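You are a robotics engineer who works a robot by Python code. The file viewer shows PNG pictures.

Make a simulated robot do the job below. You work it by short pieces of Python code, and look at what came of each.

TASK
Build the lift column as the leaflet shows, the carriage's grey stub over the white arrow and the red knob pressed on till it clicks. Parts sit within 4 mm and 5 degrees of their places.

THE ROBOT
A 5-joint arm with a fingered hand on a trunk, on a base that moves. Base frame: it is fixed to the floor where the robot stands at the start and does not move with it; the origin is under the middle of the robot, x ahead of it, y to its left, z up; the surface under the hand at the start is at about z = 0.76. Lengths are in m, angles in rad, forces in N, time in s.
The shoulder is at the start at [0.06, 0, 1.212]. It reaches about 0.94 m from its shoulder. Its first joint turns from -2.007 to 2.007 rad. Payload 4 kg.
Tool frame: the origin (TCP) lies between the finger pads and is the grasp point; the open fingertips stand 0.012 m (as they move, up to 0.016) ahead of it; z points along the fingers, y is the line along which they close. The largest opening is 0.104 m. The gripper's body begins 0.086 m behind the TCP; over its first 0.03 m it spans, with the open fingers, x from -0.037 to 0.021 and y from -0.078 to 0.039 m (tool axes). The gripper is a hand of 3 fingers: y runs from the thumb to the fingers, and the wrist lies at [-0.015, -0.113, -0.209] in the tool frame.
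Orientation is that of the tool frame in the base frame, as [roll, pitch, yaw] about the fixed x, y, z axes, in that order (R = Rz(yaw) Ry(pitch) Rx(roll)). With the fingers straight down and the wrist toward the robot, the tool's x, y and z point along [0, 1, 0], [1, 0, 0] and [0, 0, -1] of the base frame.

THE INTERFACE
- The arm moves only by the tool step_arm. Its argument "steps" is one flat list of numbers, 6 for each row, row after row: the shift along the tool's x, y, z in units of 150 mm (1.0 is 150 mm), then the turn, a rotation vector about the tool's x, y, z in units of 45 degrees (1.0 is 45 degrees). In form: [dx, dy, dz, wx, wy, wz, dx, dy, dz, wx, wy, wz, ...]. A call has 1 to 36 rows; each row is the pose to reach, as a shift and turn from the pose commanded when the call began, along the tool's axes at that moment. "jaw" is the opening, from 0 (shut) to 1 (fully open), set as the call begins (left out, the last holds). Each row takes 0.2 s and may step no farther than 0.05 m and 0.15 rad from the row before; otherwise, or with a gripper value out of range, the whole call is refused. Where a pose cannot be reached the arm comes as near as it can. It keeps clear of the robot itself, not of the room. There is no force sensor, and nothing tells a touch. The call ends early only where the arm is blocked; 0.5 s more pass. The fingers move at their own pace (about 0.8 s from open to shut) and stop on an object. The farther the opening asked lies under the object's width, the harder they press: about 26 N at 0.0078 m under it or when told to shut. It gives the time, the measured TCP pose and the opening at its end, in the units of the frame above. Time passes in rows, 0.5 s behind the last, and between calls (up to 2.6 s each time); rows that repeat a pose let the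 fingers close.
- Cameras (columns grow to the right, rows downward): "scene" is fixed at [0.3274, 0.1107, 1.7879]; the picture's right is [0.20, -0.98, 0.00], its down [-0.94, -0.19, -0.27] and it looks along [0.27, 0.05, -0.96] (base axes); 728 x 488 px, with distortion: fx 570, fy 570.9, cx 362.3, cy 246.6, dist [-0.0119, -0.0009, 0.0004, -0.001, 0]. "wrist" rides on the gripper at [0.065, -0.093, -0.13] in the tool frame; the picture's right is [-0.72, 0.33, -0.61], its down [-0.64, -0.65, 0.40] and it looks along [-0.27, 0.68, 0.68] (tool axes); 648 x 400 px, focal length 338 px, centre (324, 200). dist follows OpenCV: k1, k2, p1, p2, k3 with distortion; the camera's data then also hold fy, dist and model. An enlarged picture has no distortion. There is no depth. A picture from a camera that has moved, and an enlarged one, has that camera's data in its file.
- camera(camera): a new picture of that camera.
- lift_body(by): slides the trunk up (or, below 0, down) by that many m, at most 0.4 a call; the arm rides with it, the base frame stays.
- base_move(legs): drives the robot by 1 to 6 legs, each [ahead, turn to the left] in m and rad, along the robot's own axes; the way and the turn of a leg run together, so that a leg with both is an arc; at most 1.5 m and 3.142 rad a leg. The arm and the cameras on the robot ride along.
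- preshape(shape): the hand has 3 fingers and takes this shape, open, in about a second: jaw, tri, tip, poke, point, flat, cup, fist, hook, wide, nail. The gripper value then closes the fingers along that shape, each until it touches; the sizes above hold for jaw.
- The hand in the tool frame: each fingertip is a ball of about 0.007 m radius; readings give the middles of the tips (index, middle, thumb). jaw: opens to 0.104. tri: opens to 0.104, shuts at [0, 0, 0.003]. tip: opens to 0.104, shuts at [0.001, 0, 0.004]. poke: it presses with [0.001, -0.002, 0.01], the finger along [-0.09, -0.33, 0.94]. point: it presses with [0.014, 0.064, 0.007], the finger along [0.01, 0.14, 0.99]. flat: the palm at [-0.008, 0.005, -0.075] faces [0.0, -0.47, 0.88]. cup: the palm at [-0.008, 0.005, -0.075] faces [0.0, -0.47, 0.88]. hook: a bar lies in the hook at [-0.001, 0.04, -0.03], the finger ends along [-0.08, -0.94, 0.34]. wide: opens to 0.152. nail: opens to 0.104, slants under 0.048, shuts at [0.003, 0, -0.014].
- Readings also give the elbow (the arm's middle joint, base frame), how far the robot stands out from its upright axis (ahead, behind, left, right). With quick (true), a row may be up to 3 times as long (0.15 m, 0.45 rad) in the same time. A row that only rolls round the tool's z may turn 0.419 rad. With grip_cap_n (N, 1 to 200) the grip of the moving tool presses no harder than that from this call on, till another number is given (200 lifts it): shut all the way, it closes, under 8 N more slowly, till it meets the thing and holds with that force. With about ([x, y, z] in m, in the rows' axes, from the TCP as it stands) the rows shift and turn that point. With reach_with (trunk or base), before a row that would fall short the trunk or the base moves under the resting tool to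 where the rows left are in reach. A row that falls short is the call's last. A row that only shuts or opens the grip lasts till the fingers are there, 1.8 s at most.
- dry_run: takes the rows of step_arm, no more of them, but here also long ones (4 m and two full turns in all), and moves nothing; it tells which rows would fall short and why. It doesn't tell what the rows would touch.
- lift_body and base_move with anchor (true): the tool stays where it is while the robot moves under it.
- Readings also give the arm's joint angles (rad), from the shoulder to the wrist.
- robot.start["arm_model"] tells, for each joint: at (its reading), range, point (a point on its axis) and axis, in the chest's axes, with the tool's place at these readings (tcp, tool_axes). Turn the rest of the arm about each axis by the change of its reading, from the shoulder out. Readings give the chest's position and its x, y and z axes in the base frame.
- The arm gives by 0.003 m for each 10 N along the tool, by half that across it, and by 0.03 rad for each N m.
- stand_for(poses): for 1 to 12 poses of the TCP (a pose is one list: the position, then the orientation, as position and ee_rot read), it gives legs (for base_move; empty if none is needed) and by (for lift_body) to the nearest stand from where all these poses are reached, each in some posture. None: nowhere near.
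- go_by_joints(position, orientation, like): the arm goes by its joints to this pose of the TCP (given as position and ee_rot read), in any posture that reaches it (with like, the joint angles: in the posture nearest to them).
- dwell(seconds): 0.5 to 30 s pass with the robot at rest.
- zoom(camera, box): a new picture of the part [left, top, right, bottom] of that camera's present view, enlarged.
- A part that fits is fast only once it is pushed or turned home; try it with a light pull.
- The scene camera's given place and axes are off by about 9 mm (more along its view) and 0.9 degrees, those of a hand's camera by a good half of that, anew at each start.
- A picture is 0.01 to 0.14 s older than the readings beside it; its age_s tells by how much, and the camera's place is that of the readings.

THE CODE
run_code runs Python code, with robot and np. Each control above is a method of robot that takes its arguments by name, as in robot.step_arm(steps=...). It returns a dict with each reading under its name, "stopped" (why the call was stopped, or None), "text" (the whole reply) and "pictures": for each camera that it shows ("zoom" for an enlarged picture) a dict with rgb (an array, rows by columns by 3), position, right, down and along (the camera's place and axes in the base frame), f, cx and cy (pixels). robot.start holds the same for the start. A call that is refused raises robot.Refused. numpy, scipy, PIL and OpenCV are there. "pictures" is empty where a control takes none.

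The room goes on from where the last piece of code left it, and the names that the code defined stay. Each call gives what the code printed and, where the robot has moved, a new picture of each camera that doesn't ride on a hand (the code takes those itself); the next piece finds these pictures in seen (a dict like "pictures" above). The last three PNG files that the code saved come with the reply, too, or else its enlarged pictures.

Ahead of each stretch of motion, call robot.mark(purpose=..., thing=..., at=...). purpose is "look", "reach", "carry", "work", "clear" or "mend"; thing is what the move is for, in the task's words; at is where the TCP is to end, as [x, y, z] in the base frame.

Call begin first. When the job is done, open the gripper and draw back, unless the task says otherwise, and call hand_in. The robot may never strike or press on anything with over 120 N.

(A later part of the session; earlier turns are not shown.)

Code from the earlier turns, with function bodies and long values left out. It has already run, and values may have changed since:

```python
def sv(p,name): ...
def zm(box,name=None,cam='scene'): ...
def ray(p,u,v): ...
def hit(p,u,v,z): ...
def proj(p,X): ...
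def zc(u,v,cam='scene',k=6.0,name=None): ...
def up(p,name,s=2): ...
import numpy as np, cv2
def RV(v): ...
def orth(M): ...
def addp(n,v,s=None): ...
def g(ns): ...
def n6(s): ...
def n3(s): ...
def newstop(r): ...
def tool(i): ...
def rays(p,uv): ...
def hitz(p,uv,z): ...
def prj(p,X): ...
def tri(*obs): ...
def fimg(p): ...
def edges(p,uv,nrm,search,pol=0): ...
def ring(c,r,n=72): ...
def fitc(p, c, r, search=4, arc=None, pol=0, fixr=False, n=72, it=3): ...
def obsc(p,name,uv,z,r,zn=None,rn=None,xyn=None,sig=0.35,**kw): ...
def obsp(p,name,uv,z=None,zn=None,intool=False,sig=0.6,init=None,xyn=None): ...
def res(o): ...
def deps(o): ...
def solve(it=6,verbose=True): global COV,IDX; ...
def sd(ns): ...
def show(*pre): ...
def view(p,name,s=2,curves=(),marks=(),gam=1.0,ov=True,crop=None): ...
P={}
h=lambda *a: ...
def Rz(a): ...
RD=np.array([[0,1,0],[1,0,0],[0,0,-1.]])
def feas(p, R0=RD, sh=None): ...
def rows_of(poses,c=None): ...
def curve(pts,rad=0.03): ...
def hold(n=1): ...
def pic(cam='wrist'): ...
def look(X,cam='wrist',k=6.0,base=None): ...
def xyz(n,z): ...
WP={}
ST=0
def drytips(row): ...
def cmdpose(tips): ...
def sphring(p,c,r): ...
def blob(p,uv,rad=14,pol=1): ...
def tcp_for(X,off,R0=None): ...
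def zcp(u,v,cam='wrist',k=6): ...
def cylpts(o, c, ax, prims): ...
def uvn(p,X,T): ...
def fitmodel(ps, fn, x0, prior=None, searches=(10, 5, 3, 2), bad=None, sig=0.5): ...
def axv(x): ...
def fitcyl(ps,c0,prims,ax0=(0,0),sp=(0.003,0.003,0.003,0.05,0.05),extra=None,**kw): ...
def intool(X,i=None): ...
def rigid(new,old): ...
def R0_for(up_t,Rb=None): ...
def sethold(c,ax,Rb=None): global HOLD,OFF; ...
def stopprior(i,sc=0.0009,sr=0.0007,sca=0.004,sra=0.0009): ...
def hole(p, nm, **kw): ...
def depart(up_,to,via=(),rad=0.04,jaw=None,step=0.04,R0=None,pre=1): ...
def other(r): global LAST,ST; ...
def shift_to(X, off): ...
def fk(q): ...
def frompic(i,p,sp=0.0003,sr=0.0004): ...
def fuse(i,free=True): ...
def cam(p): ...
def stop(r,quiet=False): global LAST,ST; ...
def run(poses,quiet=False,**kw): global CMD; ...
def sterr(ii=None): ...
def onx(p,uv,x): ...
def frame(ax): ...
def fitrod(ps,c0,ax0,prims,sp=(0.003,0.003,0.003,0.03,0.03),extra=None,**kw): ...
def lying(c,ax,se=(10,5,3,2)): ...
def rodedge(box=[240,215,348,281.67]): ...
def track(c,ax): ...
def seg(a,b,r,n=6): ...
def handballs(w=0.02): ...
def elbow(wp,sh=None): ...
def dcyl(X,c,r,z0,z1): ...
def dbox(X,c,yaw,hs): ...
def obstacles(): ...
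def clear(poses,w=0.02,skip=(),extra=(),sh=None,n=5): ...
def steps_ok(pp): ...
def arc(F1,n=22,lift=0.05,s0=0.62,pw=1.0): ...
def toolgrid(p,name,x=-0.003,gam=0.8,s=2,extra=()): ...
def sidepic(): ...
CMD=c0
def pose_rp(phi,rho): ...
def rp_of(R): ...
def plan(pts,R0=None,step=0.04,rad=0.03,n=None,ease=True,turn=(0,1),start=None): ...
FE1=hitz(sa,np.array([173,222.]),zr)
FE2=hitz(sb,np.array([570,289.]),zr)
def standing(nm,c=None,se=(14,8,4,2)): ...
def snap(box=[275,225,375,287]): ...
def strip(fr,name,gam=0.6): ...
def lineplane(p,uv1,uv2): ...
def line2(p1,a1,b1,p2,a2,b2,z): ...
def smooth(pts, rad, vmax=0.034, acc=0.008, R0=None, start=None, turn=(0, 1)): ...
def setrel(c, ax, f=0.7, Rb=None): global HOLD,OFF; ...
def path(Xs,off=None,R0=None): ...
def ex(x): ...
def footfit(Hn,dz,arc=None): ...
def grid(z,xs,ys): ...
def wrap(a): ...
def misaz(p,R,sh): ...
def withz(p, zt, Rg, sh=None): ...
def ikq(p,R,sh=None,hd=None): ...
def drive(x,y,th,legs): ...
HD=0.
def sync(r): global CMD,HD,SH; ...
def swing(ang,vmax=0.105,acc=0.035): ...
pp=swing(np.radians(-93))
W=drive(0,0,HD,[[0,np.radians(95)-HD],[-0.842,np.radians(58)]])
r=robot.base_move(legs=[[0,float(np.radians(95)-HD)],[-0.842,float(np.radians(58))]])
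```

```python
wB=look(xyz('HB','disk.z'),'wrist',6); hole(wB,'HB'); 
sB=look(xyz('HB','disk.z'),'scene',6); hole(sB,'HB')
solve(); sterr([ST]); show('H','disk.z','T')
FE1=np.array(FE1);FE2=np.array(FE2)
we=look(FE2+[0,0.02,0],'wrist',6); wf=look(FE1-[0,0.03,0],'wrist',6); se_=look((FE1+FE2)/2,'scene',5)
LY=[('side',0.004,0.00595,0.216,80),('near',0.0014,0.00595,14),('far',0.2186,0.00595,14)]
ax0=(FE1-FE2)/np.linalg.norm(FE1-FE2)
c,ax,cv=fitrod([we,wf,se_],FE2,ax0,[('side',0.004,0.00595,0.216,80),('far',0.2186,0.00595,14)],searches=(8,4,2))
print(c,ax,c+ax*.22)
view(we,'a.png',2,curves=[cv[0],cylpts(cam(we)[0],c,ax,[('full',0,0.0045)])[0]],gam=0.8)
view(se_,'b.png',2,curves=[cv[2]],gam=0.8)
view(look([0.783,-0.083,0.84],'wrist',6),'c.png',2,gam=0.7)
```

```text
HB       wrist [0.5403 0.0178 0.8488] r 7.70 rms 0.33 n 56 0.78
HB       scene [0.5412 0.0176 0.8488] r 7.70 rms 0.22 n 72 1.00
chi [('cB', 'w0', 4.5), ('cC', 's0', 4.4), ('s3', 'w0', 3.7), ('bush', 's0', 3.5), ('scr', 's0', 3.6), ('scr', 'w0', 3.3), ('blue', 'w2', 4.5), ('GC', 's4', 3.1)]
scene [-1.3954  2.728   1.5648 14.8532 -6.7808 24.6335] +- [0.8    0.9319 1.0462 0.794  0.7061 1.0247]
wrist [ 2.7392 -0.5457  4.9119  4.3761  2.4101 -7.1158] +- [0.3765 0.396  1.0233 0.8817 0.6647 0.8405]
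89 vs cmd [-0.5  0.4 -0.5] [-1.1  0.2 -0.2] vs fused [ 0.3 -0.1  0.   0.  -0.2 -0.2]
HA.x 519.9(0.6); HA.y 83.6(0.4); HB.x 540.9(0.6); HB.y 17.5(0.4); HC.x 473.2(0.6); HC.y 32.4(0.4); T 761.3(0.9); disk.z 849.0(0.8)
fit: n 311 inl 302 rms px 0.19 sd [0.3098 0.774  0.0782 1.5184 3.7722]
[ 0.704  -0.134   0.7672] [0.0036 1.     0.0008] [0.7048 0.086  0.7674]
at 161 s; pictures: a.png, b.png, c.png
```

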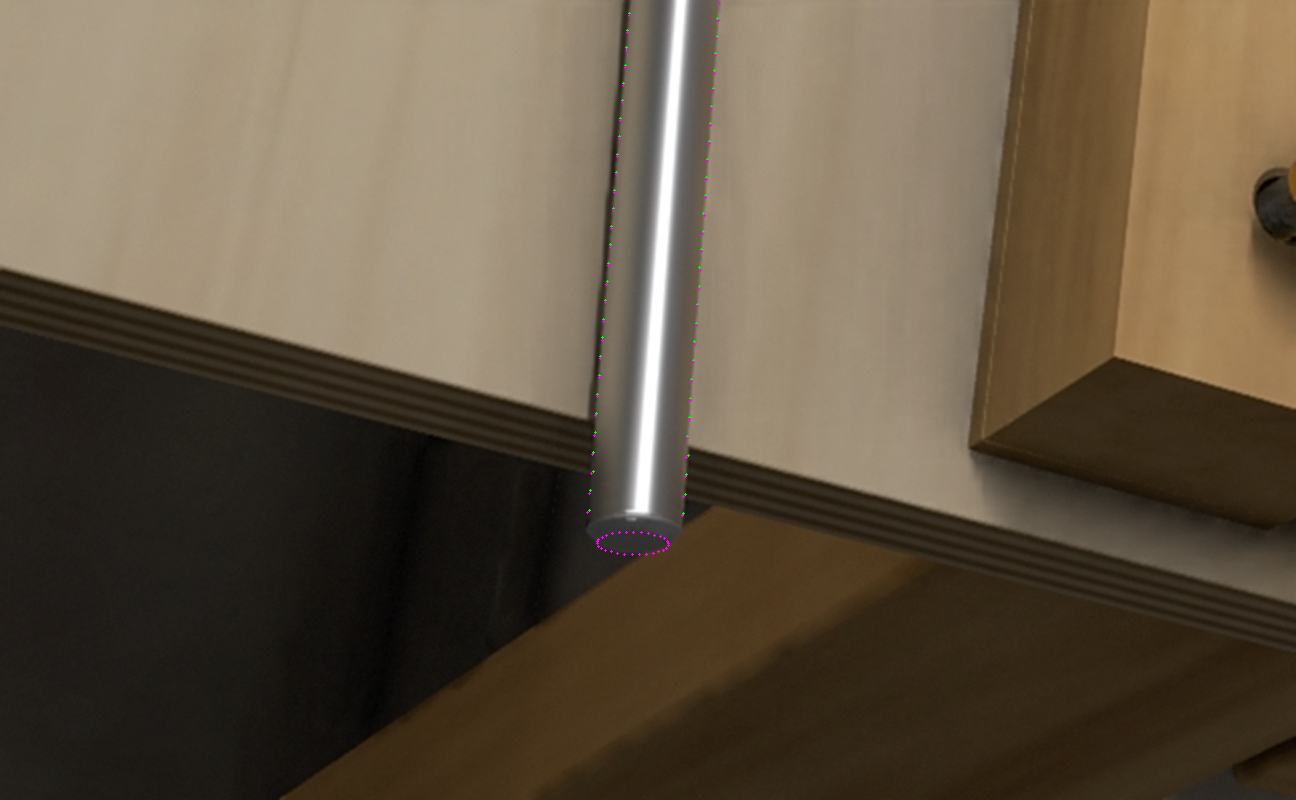

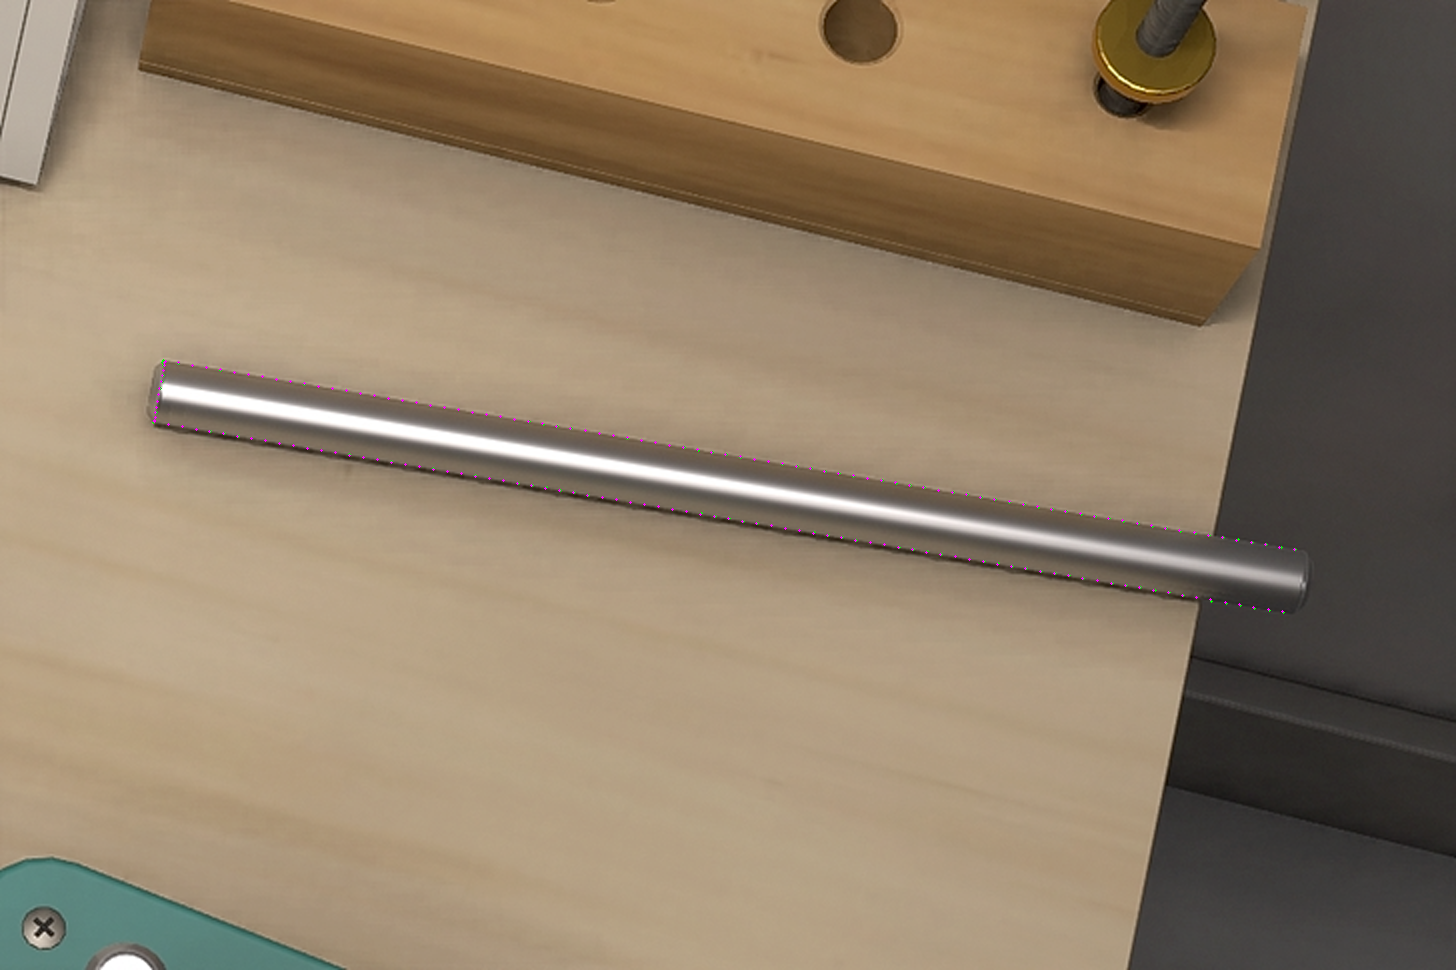

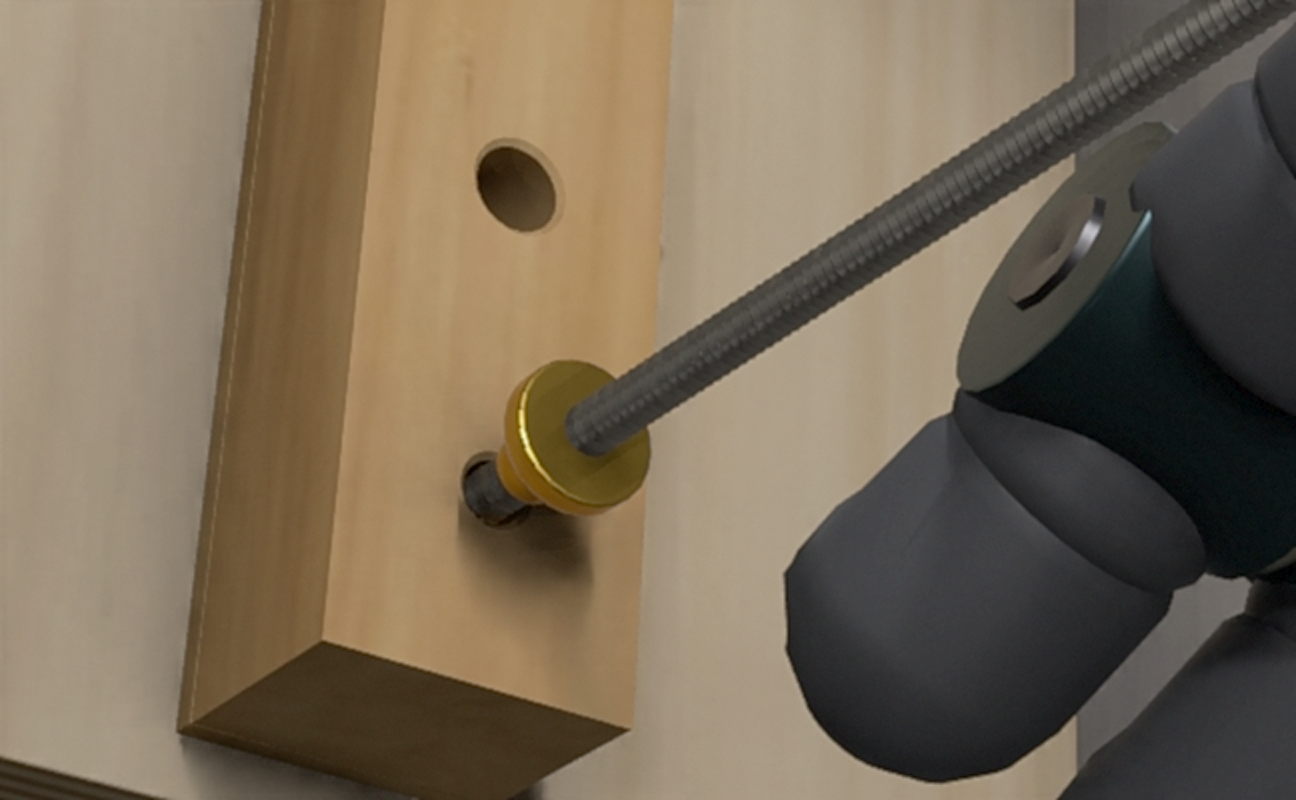

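```python
FE2=c.copy(); FAX=ax.copy(); FE1=c+ax*0.22
print('edge',[hitz(we,np.array(uv)/2.,P['T']) for uv in ((0,268),(590,417),(690,447),(1294,605),(972,447))])
SV={}
SV['scr_lo']=look([0.783,-0.083,0.84],'wrist',6); SV['scr_hi']=look([0.783,-0.083,0.95],'wrist',6)
SV['knob']=look([0.667,0.26,0.77],'wrist',6); SV['car']=look([0.687,0.42,0.78],'wrist',6)
SV['s_scr']=look([0.783,-0.083,0.88],'scene',6); SV['s_knob']=look([0.667,0.26,0.77],'scene',6); SV['s_car']=look([0.687,0.42,0.78],'scene',5); SV['s_top']=look([0.54,0.477,0.78],'scene',6); SV['s_sl']=look([0.53,0.32,0.79],'scene',6); SV['s_base']=look(xyz('D',0.88),'scene',5)
OFFG=np.array([-0.0012,0.0018,0])
Rg=feas(FE1,RD)
for al in np.radians(np.arange(90,-1,-5)):
    zt=np.array([0,np.cos(al),-np.sin(al)]); p=FE1-[0,0.018,0]-zt*0.205; Rg=withz(p,zt,Rg)
    if round(np.degrees(al))%15==0 or al<0.2: print(round(np.degrees(al)),p,ikq(p,Rg),'y',Rg[:,1])
RH=Rg
for dy in (-0.03,-0.02,0,0.006):
    p=FE2+FAX*dy; R=withz(p,FAX,RH); print(dy,ikq(p,R),R[:,1],R[:,2])
```

```text
edge [array([ 0.6231, -0.1095,  0.7613]), array([ 0.6993, -0.1153,  0.7613]), array([ 0.7135, -0.1171,  0.7613]), array([ 0.8086, -0.1253,  0.7613]), array([ 0.7554, -0.1099,  0.7613])]
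90 [0.7048 0.068  0.9724] [ 1.5353  1.1629  0.8837  0.4486 -0.      0.6591] y [0.4186 0.9082 0.    ]
75 [0.7048 0.015  0.9654] [ 1.5751  0.949   1.4526 -0.1315 -0.1967  0.5682] y [0.5774 0.7886 0.2113]
60 [ 0.7048 -0.0345  0.9449] [ 1.6178  0.9344  1.7482 -0.61   -0.421   0.5023] y [0.7163 0.6043 0.3489]
45 [ 0.7048 -0.0769  0.9124] [ 1.6589  1.0572  1.8717 -1.0265 -0.6682  0.4715] y [0.8282 0.3962 0.3962]
30 [ 0.7048 -0.1095  0.8699] [ 1.6928  1.2737  1.8377 -1.3592 -0.9269  0.4801] y [0.9082 0.2093 0.3625]
15 [ 0.7048 -0.13    0.8205] [ 1.7137  1.5437  1.6463 -1.5914 -1.1675  0.5263] y [0.9518 0.0794 0.2962]
10 [ 0.7048 -0.1339  0.803 ] [ 1.7173  1.6462  1.5395 -1.6497 -1.2303  0.55  ] y [0.9566 0.0506 0.2871]
5 [ 0.7048 -0.1362  0.7853] [ 1.7194  1.7606  1.3996 -1.7004 -1.2739  0.5787] y [0.9541 0.0261 0.2985]
0 [ 0.7048 -0.137   0.7674] [ 1.72    1.8954  1.2087 -1.74   -1.2898  0.6133] y [0.9404 0.     0.3399]
-0.03 [ 1.7446  1.8321  1.371  -1.7446 -1.4228  0.5842] [ 0.9829 -0.0037  0.1841] [0.0036 1.     0.0008]
-0.02 [ 1.7353  1.8636  1.2997 -1.7551 -1.3537  0.5975] [ 0.9638 -0.0037  0.2667] [0.0036 1.     0.0008]
0 [ 1.7162  1.9127  1.1751 -1.748  -1.2558  0.6188] [ 0.9257 -0.0036  0.3784] [0.0036 1.     0.0008]
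0.006 [ 1.7106  1.9262  1.1391 -1.7417 -1.2318  0.6245] [ 0.9146 -0.0036  0.4044] [0.0036 1.     0.0008]
at 161 s; pictures: 510_zoom.png, 511_zoom.png, 512_zoom.png
```

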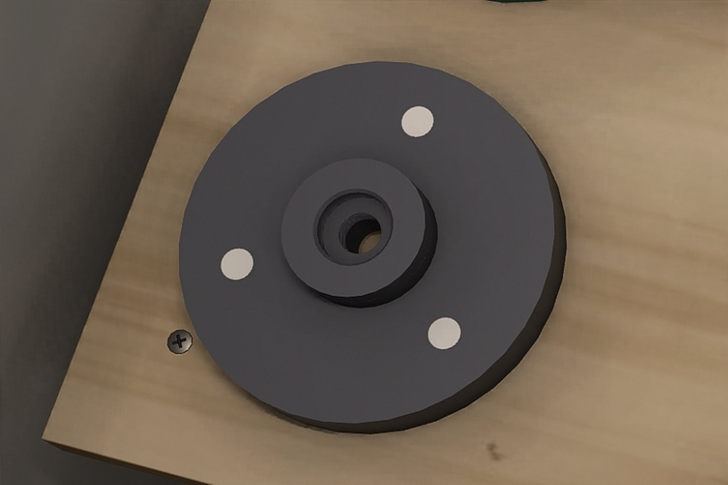

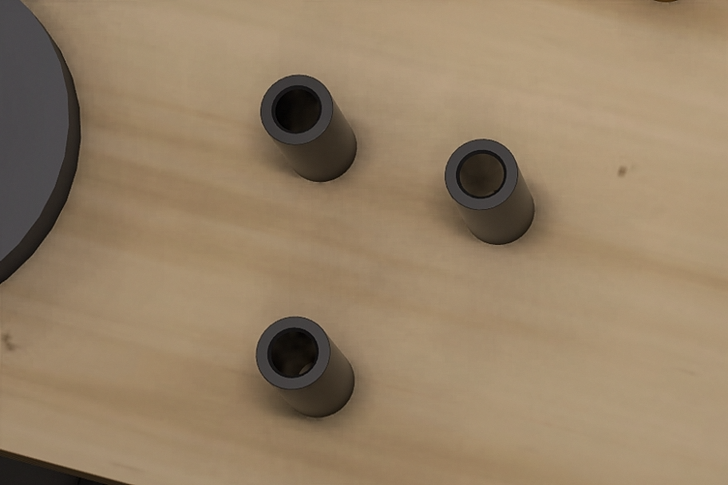

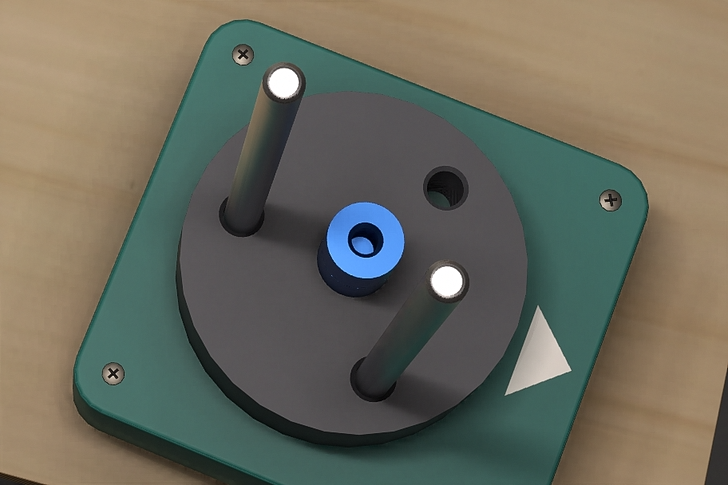

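```python
def rodpose(end,zt,depth,Rg,off=OFFG):
    # the hand aligned with the rod, its end 'depth' behind the TCP
    p=end+zt*depth; R=Rg
    for k in range(4): R=withz(p,zt,R); p=end+zt*depth-R@off
    return p,withz(p,zt,R)
pe,Re=rodpose(FE2,FAX,-0.020,RH)
pp=smooth([np.array([0.69,-0.235,0.83]),pe+[-0.003,-0.03,0.004],pe],[0.12,0.02],vmax=0.042,acc=0.012,R0=Re,turn=(0,0.9))
print(len(pp),steps_ok(pp),np.linalg.norm(pp[-1][1]-Re)); clear(pp,0.025)
for p,R in pp: print(p,ikq(p,R))
print(robot.dry_run(steps=rows_of(pp))['text'])
```

```text
21 (np.float64(0.023543777384442237), np.float64(0.11903968088045397)) 2.7758093744699975e-11
clear [(('fing', 'table'), 23, 20), (('thumb', 'table'), 27, 20), (('fing', 'rack'), 42, 20), (('thumb', 'rack'), 74, 20), (('fing', 'screw'), 78, 20)]
[ 0.6011 -0.2681  1.1255] [ 1.6449 -0.0333  2.3669  0.1485  0.0003  0.3311]
[ 0.6043 -0.2669  1.1146] [ 1.6533 -0.0119  2.3987  0.0618 -0.0409  0.3212]
[ 0.6095 -0.265   1.0973] [ 1.6665  0.0313  2.445  -0.0808 -0.1064  0.3068]
[ 0.6163 -0.2624  1.0749] [ 1.6828  0.1059  2.4955 -0.2747 -0.1912  0.2909]
[ 0.623  -0.2599  1.0525] [ 1.6984  0.2028  2.5325 -0.4774 -0.276   0.2792]
[ 0.6298 -0.2574  1.0301] [ 1.7132  0.3213  2.5531 -0.6854 -0.3608  0.2726]
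[ 0.6365 -0.2549  1.0077] [ 1.7271  0.4577  2.5549 -0.8924 -0.4457  0.272 ]
[ 0.6433 -0.2524  0.9852] [ 1.7403  0.6058  2.5363 -1.0908 -0.5305  0.2779]
[ 0.65   -0.2499  0.9628] [ 1.7527  0.7581  2.4972 -1.2728 -0.6153  0.2904]
[ 0.6568 -0.2473  0.9404] [ 1.7642  0.9084  2.4384 -1.4332 -0.7001  0.3089]
[ 0.6634 -0.2445  0.918 ] [ 1.7744  1.0523  2.3611 -1.5686 -0.785   0.3328]
[ 0.67   -0.2411  0.8957] [ 1.7829  1.188   2.2666 -1.6787 -0.8698  0.3614]
[ 0.6764 -0.237   0.8734] [ 1.7895  1.3155  2.1563 -1.7648 -0.9546  0.3937]
[ 0.6825 -0.2317  0.8513] [ 1.7934  1.436   2.0305 -1.8282 -1.0395  0.4292]
[ 0.6882 -0.2249  0.8295] [ 1.7941  1.551   1.8888 -1.8703 -1.1243  0.4671]
[ 0.693  -0.2151  0.8087] [ 1.7891  1.6614  1.7299 -1.8908 -1.2091  0.5067]
[ 0.696  -0.2004  0.7906] [ 1.7755  1.7662  1.5545 -1.889  -1.2939  0.5468]
[ 0.6987 -0.1829  0.7753] [ 1.759   1.841   1.4056 -1.8501 -1.3373  0.5775]
[ 0.7006 -0.1672  0.7697] [ 1.7445  1.8597  1.3404 -1.8036 -1.3373  0.59  ]
[ 0.7016 -0.1573  0.7683] [ 1.7355  1.866   1.3067 -1.7762 -1.3373  0.5962]
[ 0.7019 -0.154   0.7678] [ 1.7325  1.8682  1.2952 -1.7669 -1.3373  0.5983]
every row is in reach
fingertips at the last pose, as now bent (base frame): [[0.718, -0.15, 0.779], [0.723, -0.15, 0.763], [0.682, -0.151, 0.762]]
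at 161 s; pictures: scene
```

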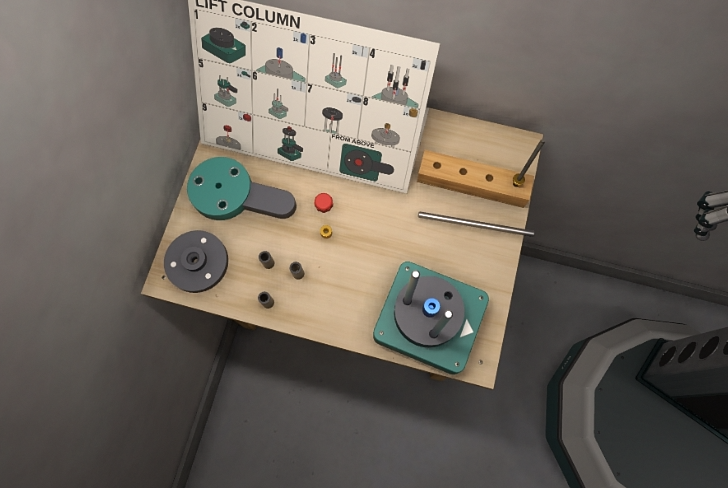

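```python
pp=smooth([np.array([0.695,-0.205,0.88]),pe+[-0.002,-0.03,0.004],pe],[0.12,0.02],vmax=0.042,acc=0.012,R0=Re,turn=(0,0.9))
print(len(pp),steps_ok(pp)); clear(pp,0.025); print(max(ikq(p,R)[2] for p,R in pp))
d=robot.dry_run(steps=rows_of(pp))['text']; assert d.startswith('every row')
robot.mark(purpose='mend',thing='the fallen rod 1: take it by its overhanging end',at=[float(x) for x in rodpose(FE2,FAX,0.005,RH)[0]])
r=run(pp,jaw=0.2); print(r['joint angles'],r['fingertips'])
def lying(c0,ax0,se=(8,4,2),scene=True):
    we=look(c0+ax0*0.02,'wrist',4); wf=look(c0+ax0*0.15,'wrist',5); ps=[we,wf]
    if scene: ps.append(look(c0+ax0*0.1,'scene',5))
    c,ax,cv=fitrod(ps,c0,ax0,[('side',0.004,0.00595,0.216,80),('far',0.0014,0.00595,14),('far',0.2186,0.00595,14)],searches=se)
    print('end',c,ax,'tool',intool(c)*1e3,'axis in tool',tool(ST)[1].T@ax)
    view(we,'a.png',2,curves=[cv[0],cylpts(cam(we)[0],c,ax,[('full',0,0.0045)])[0]],gam=0.7)
    if scene: view(ps[2],'b.png',2,curves=[cv[2]],gam=0.8)
    return c,ax,ps
c,ax,ps=lying(FE2,FAX)
view(WP,'c.png',2,gam=0.7)
```

```text
21 (np.float64(0.02307516542127926), np.float64(0.11822870162611958))
clear [(('fing', 'table'), 23, 20), (('thumb', 'table'), 27, 20), (('fing', 'rack'), 42, 20), (('thumb', 'rack'), 74, 20), (('fing', 'screw'), 78, 20)]
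2.511752339046921
st 90 t 165.2 pos [ 0.7013 -0.1539  0.7683] err mm [-0.6  0.1  0.5] rot mrad [2.2 2.9 2. ] w 0.0212 stopped None
[1.731, 1.869, 0.0, 1.299, 0.0, -1.772, 1.342] [[0.0057, 0.0169, 0.0038], [-0.0109, 0.0184, 0.0039], [-0.0001, -0.0183, 0.0036]]
fit: n 432 inl 391 rms px 0.37 sd [0.0363 0.0197 0.0623 0.2781 0.1714]
end [ 0.7045 -0.1335  0.7658] [0.0041 1.     0.0001] tool [-3.4292  2.3288 20.3204] axis in tool [-0.0035  0.0016  1.    ]
at 165 s; pictures: scene, a.png, b.png, c.png
```

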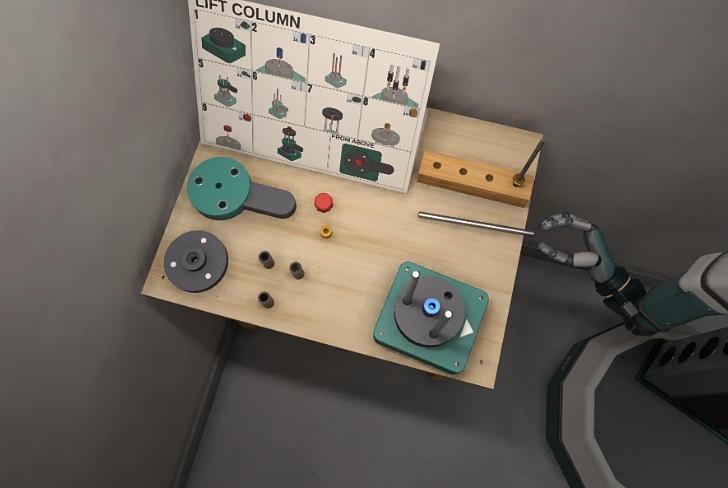

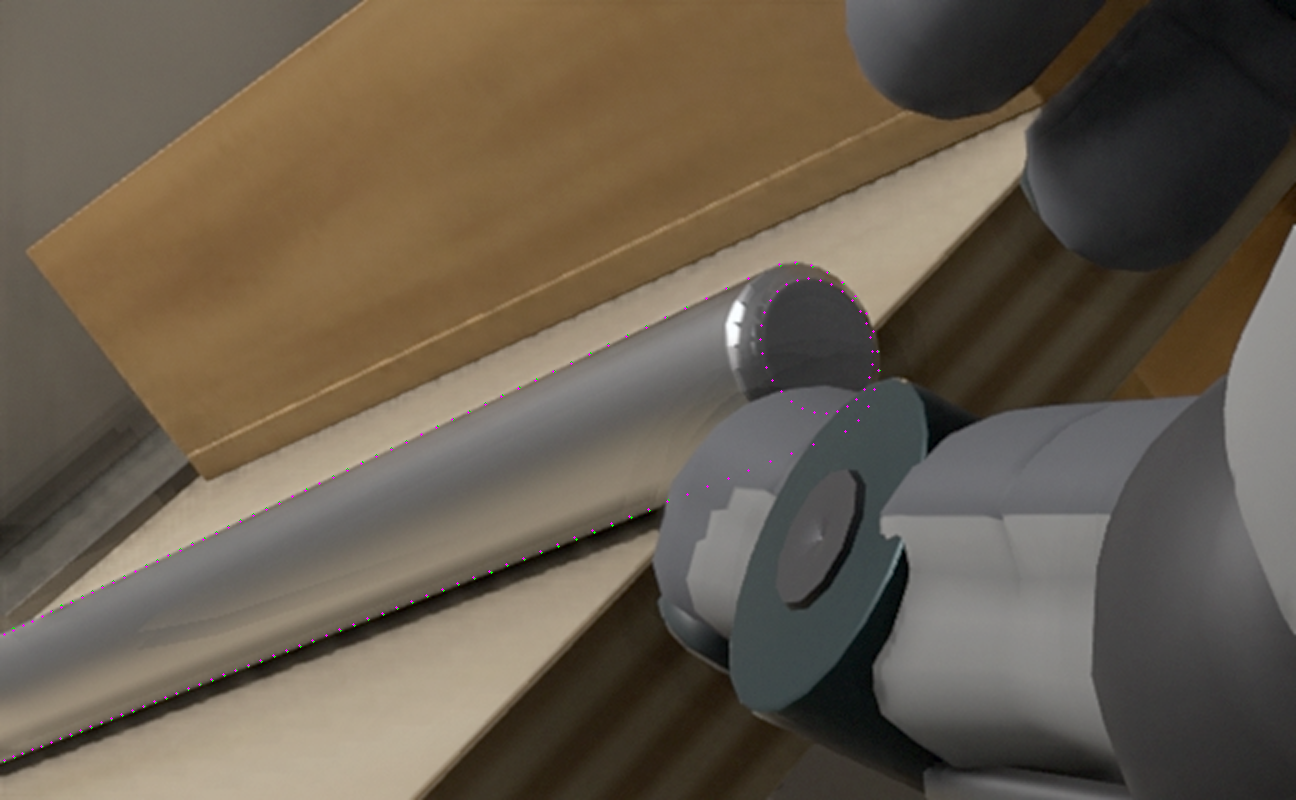

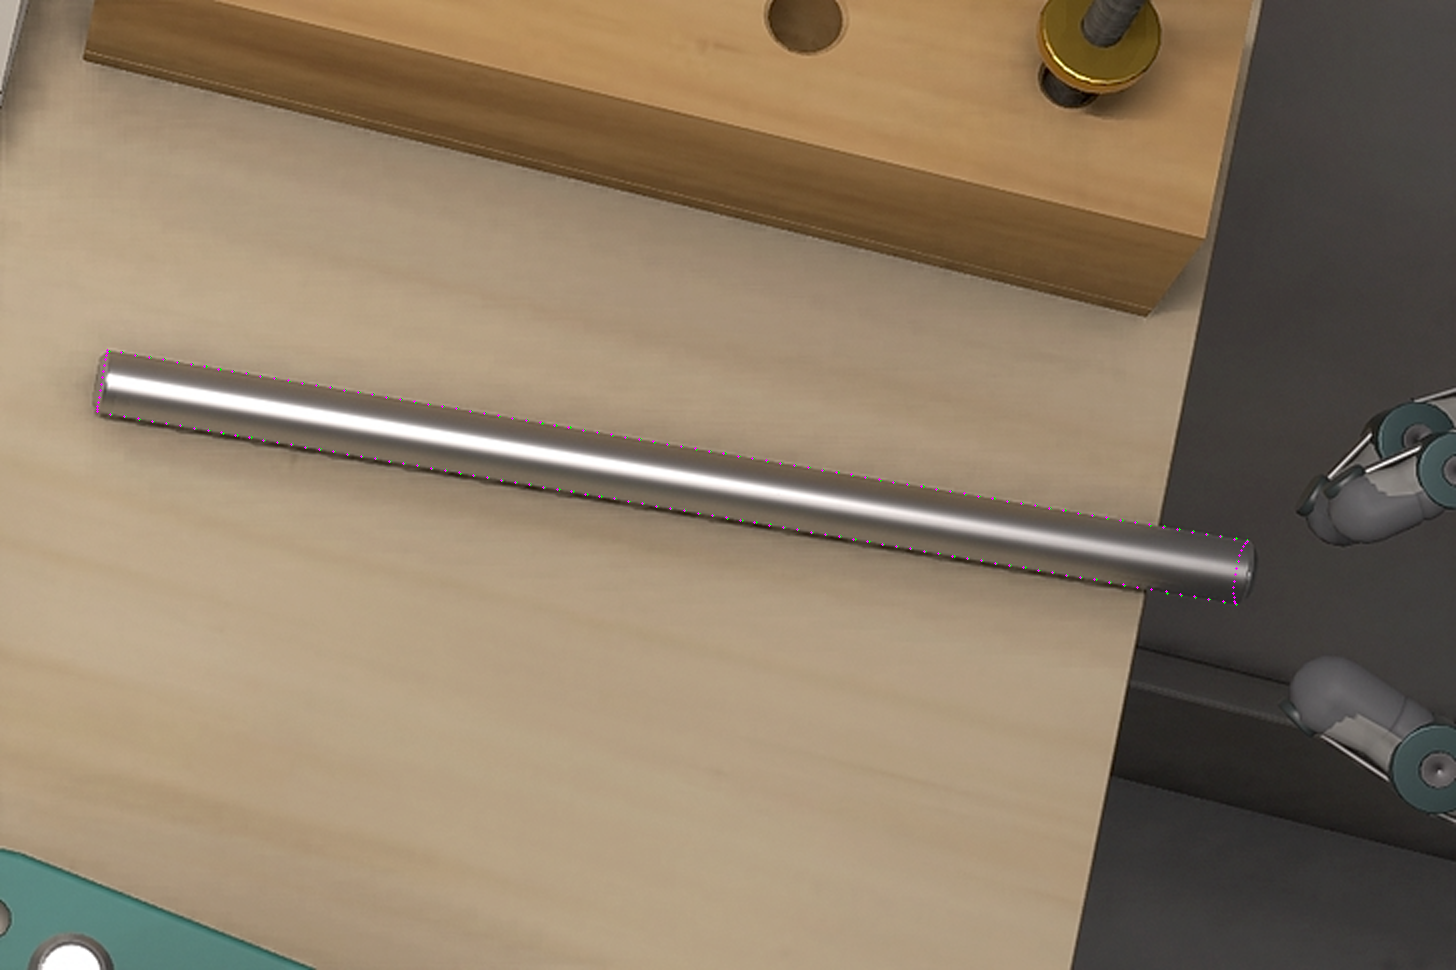

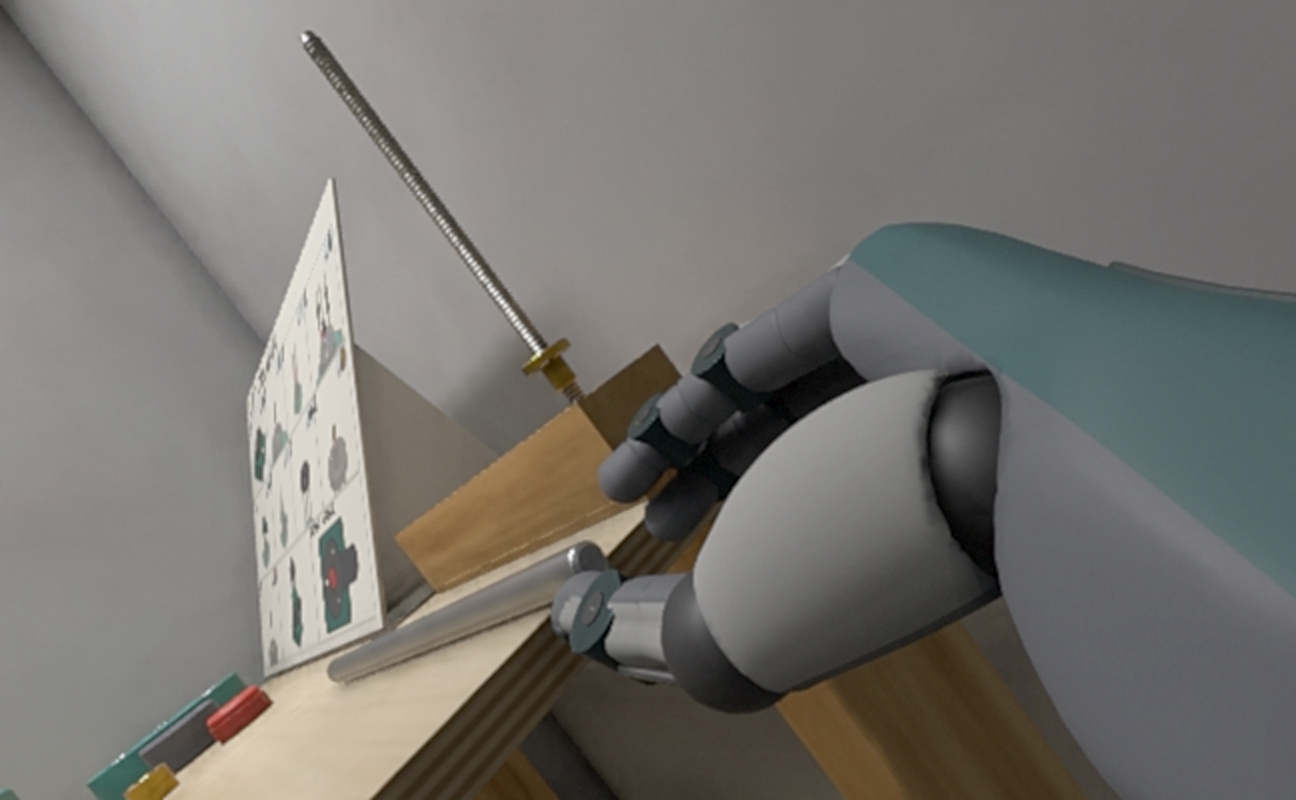

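```python
SV['scr_side']=look([0.783,-0.083,0.82],'wrist',6); SV['scr_side2']=look([0.783,-0.083,0.96],'wrist',6); SV['knob_side']=look([0.68,0.27,0.775],'wrist',6)
def relpose(end,zt,depth,off=OFFG,f=0.8):
    p,R=rodpose(end,zt,depth,CMD[1],off); e=tool(ST)[0]-CMD[0]; p=p-f*e; return p,withz(p,zt,R)
FE2,FAX=c.copy(),ax.copy()
pp=[relpose(FE2,FAX,d) for d in (-0.014,-0.005,0.001,0.003)]
print(steps_ok(pp)); r=run(pp)
c,ax,ps=lying(FE2,FAX)
view(SV['scr_side'],'c.png',2,gam=0.7)
```

```text
(np.float64(0.009000637806375705), np.float64(0.05011526600043698))
st 91 t 166.4 pos [ 0.7027 -0.13    0.7655] err mm [-0.2  0.7 -0.3] rot mrad [-0.4  3.7  2. ] w 0.0212 stopped None
fit: n 418 inl 342 rms px 0.33 sd [0.034  0.0182 0.0427 0.2708 0.146 ]
end [ 0.7046 -0.1341  0.7656] [0.004  1.     0.0008] tool [-0.6103  1.7477 -4.1289] axis in tool [0.0002 0.0022 1.    ]
at 166 s; pictures: scene, a.png, b.png, c.png
```

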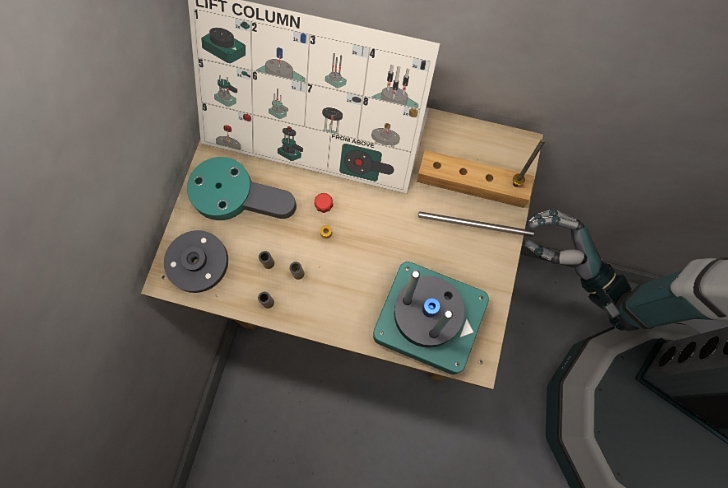

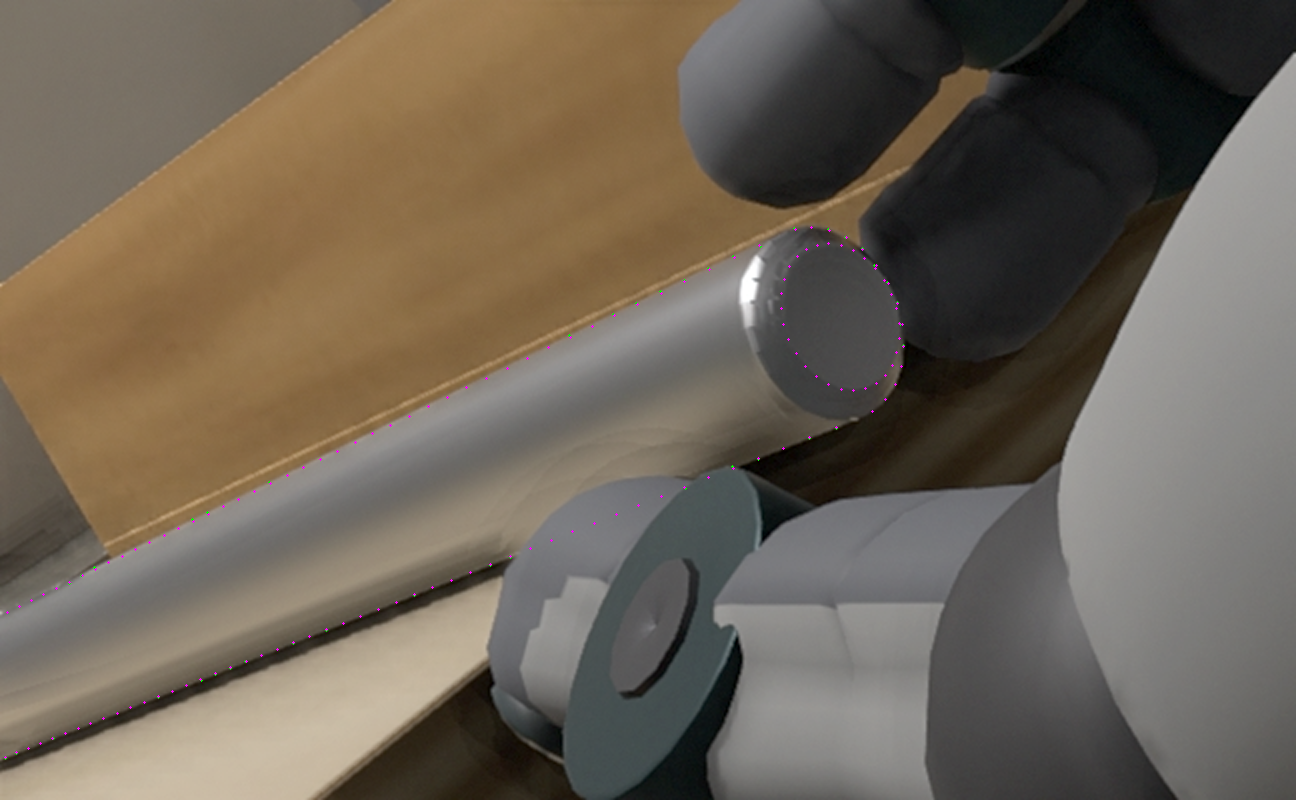

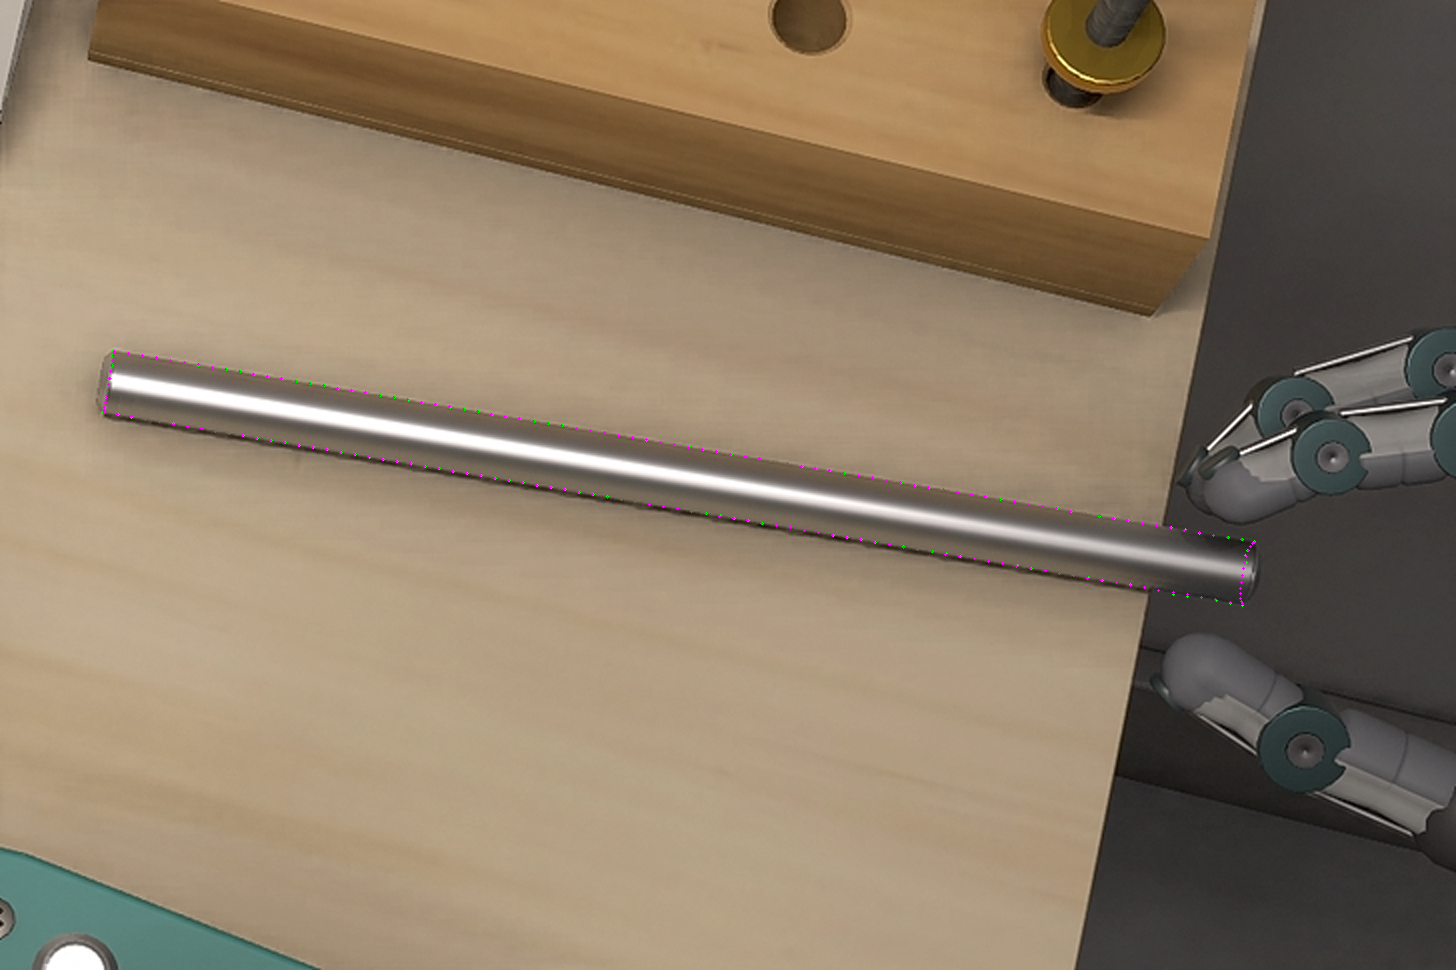

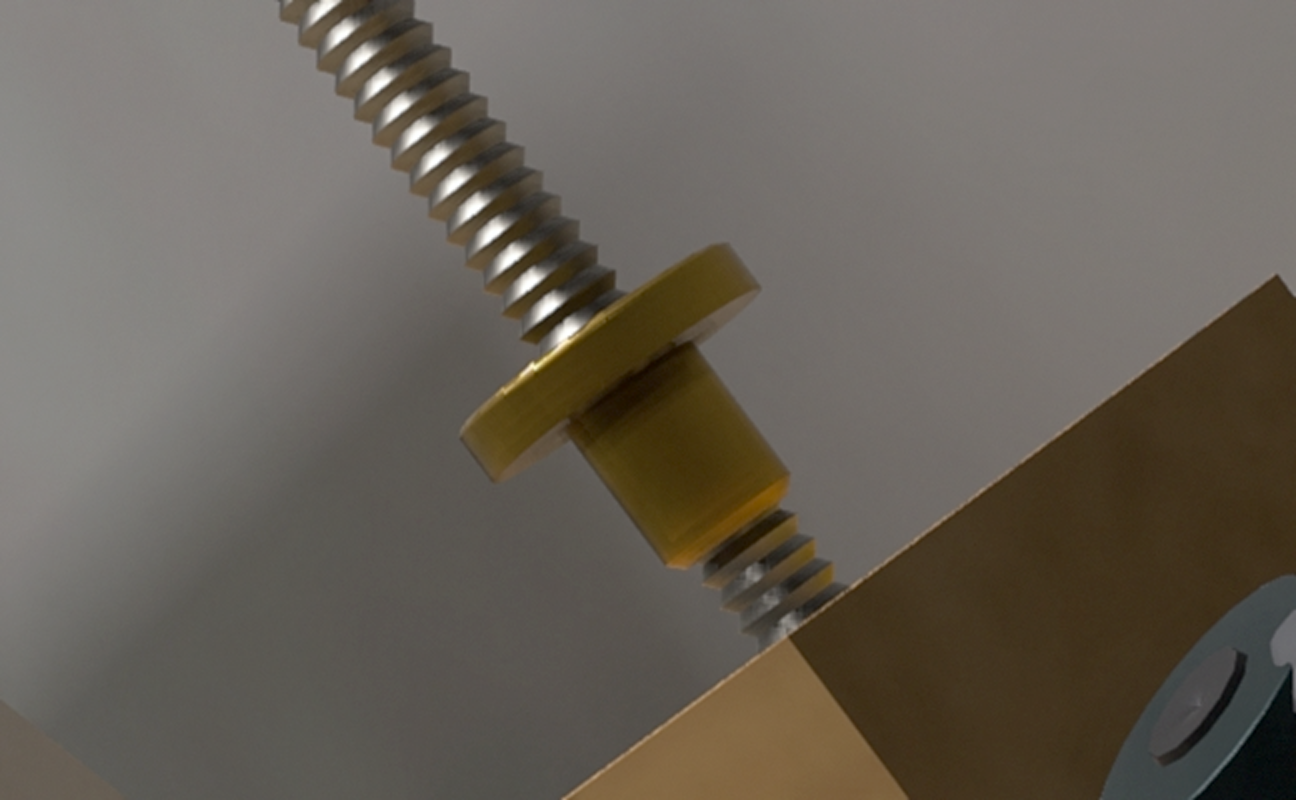

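```python
r=run(hold(1),jaw=0,grip_cap_n=10); print(r['fingertips'])
c,ax,ps=lying(c,ax)
```

```text
st 92 t 167.7 pos [ 0.7026 -0.13    0.7656] err mm [-0.2  0.7 -0.1] rot mrad [-0.6  3.9  2.1] w 0.0058 stopped None
[[0.0064, 0.0101, 0.0049], [-0.0109, 0.0059, 0.003], [0.0001, -0.0111, 0.0033]]
fit: n 415 inl 365 rms px 0.37 sd [0.0346 0.0169 0.044  0.2735 0.1411]
end [ 0.7035 -0.1341  0.7659] [ 0.0071  1.     -0.001 ] tool [-0.1087  0.8599 -4.1142] axis in tool [-0.0025  0.0045  1.    ]
at 168 s; pictures: scene, a.png, b.png
```

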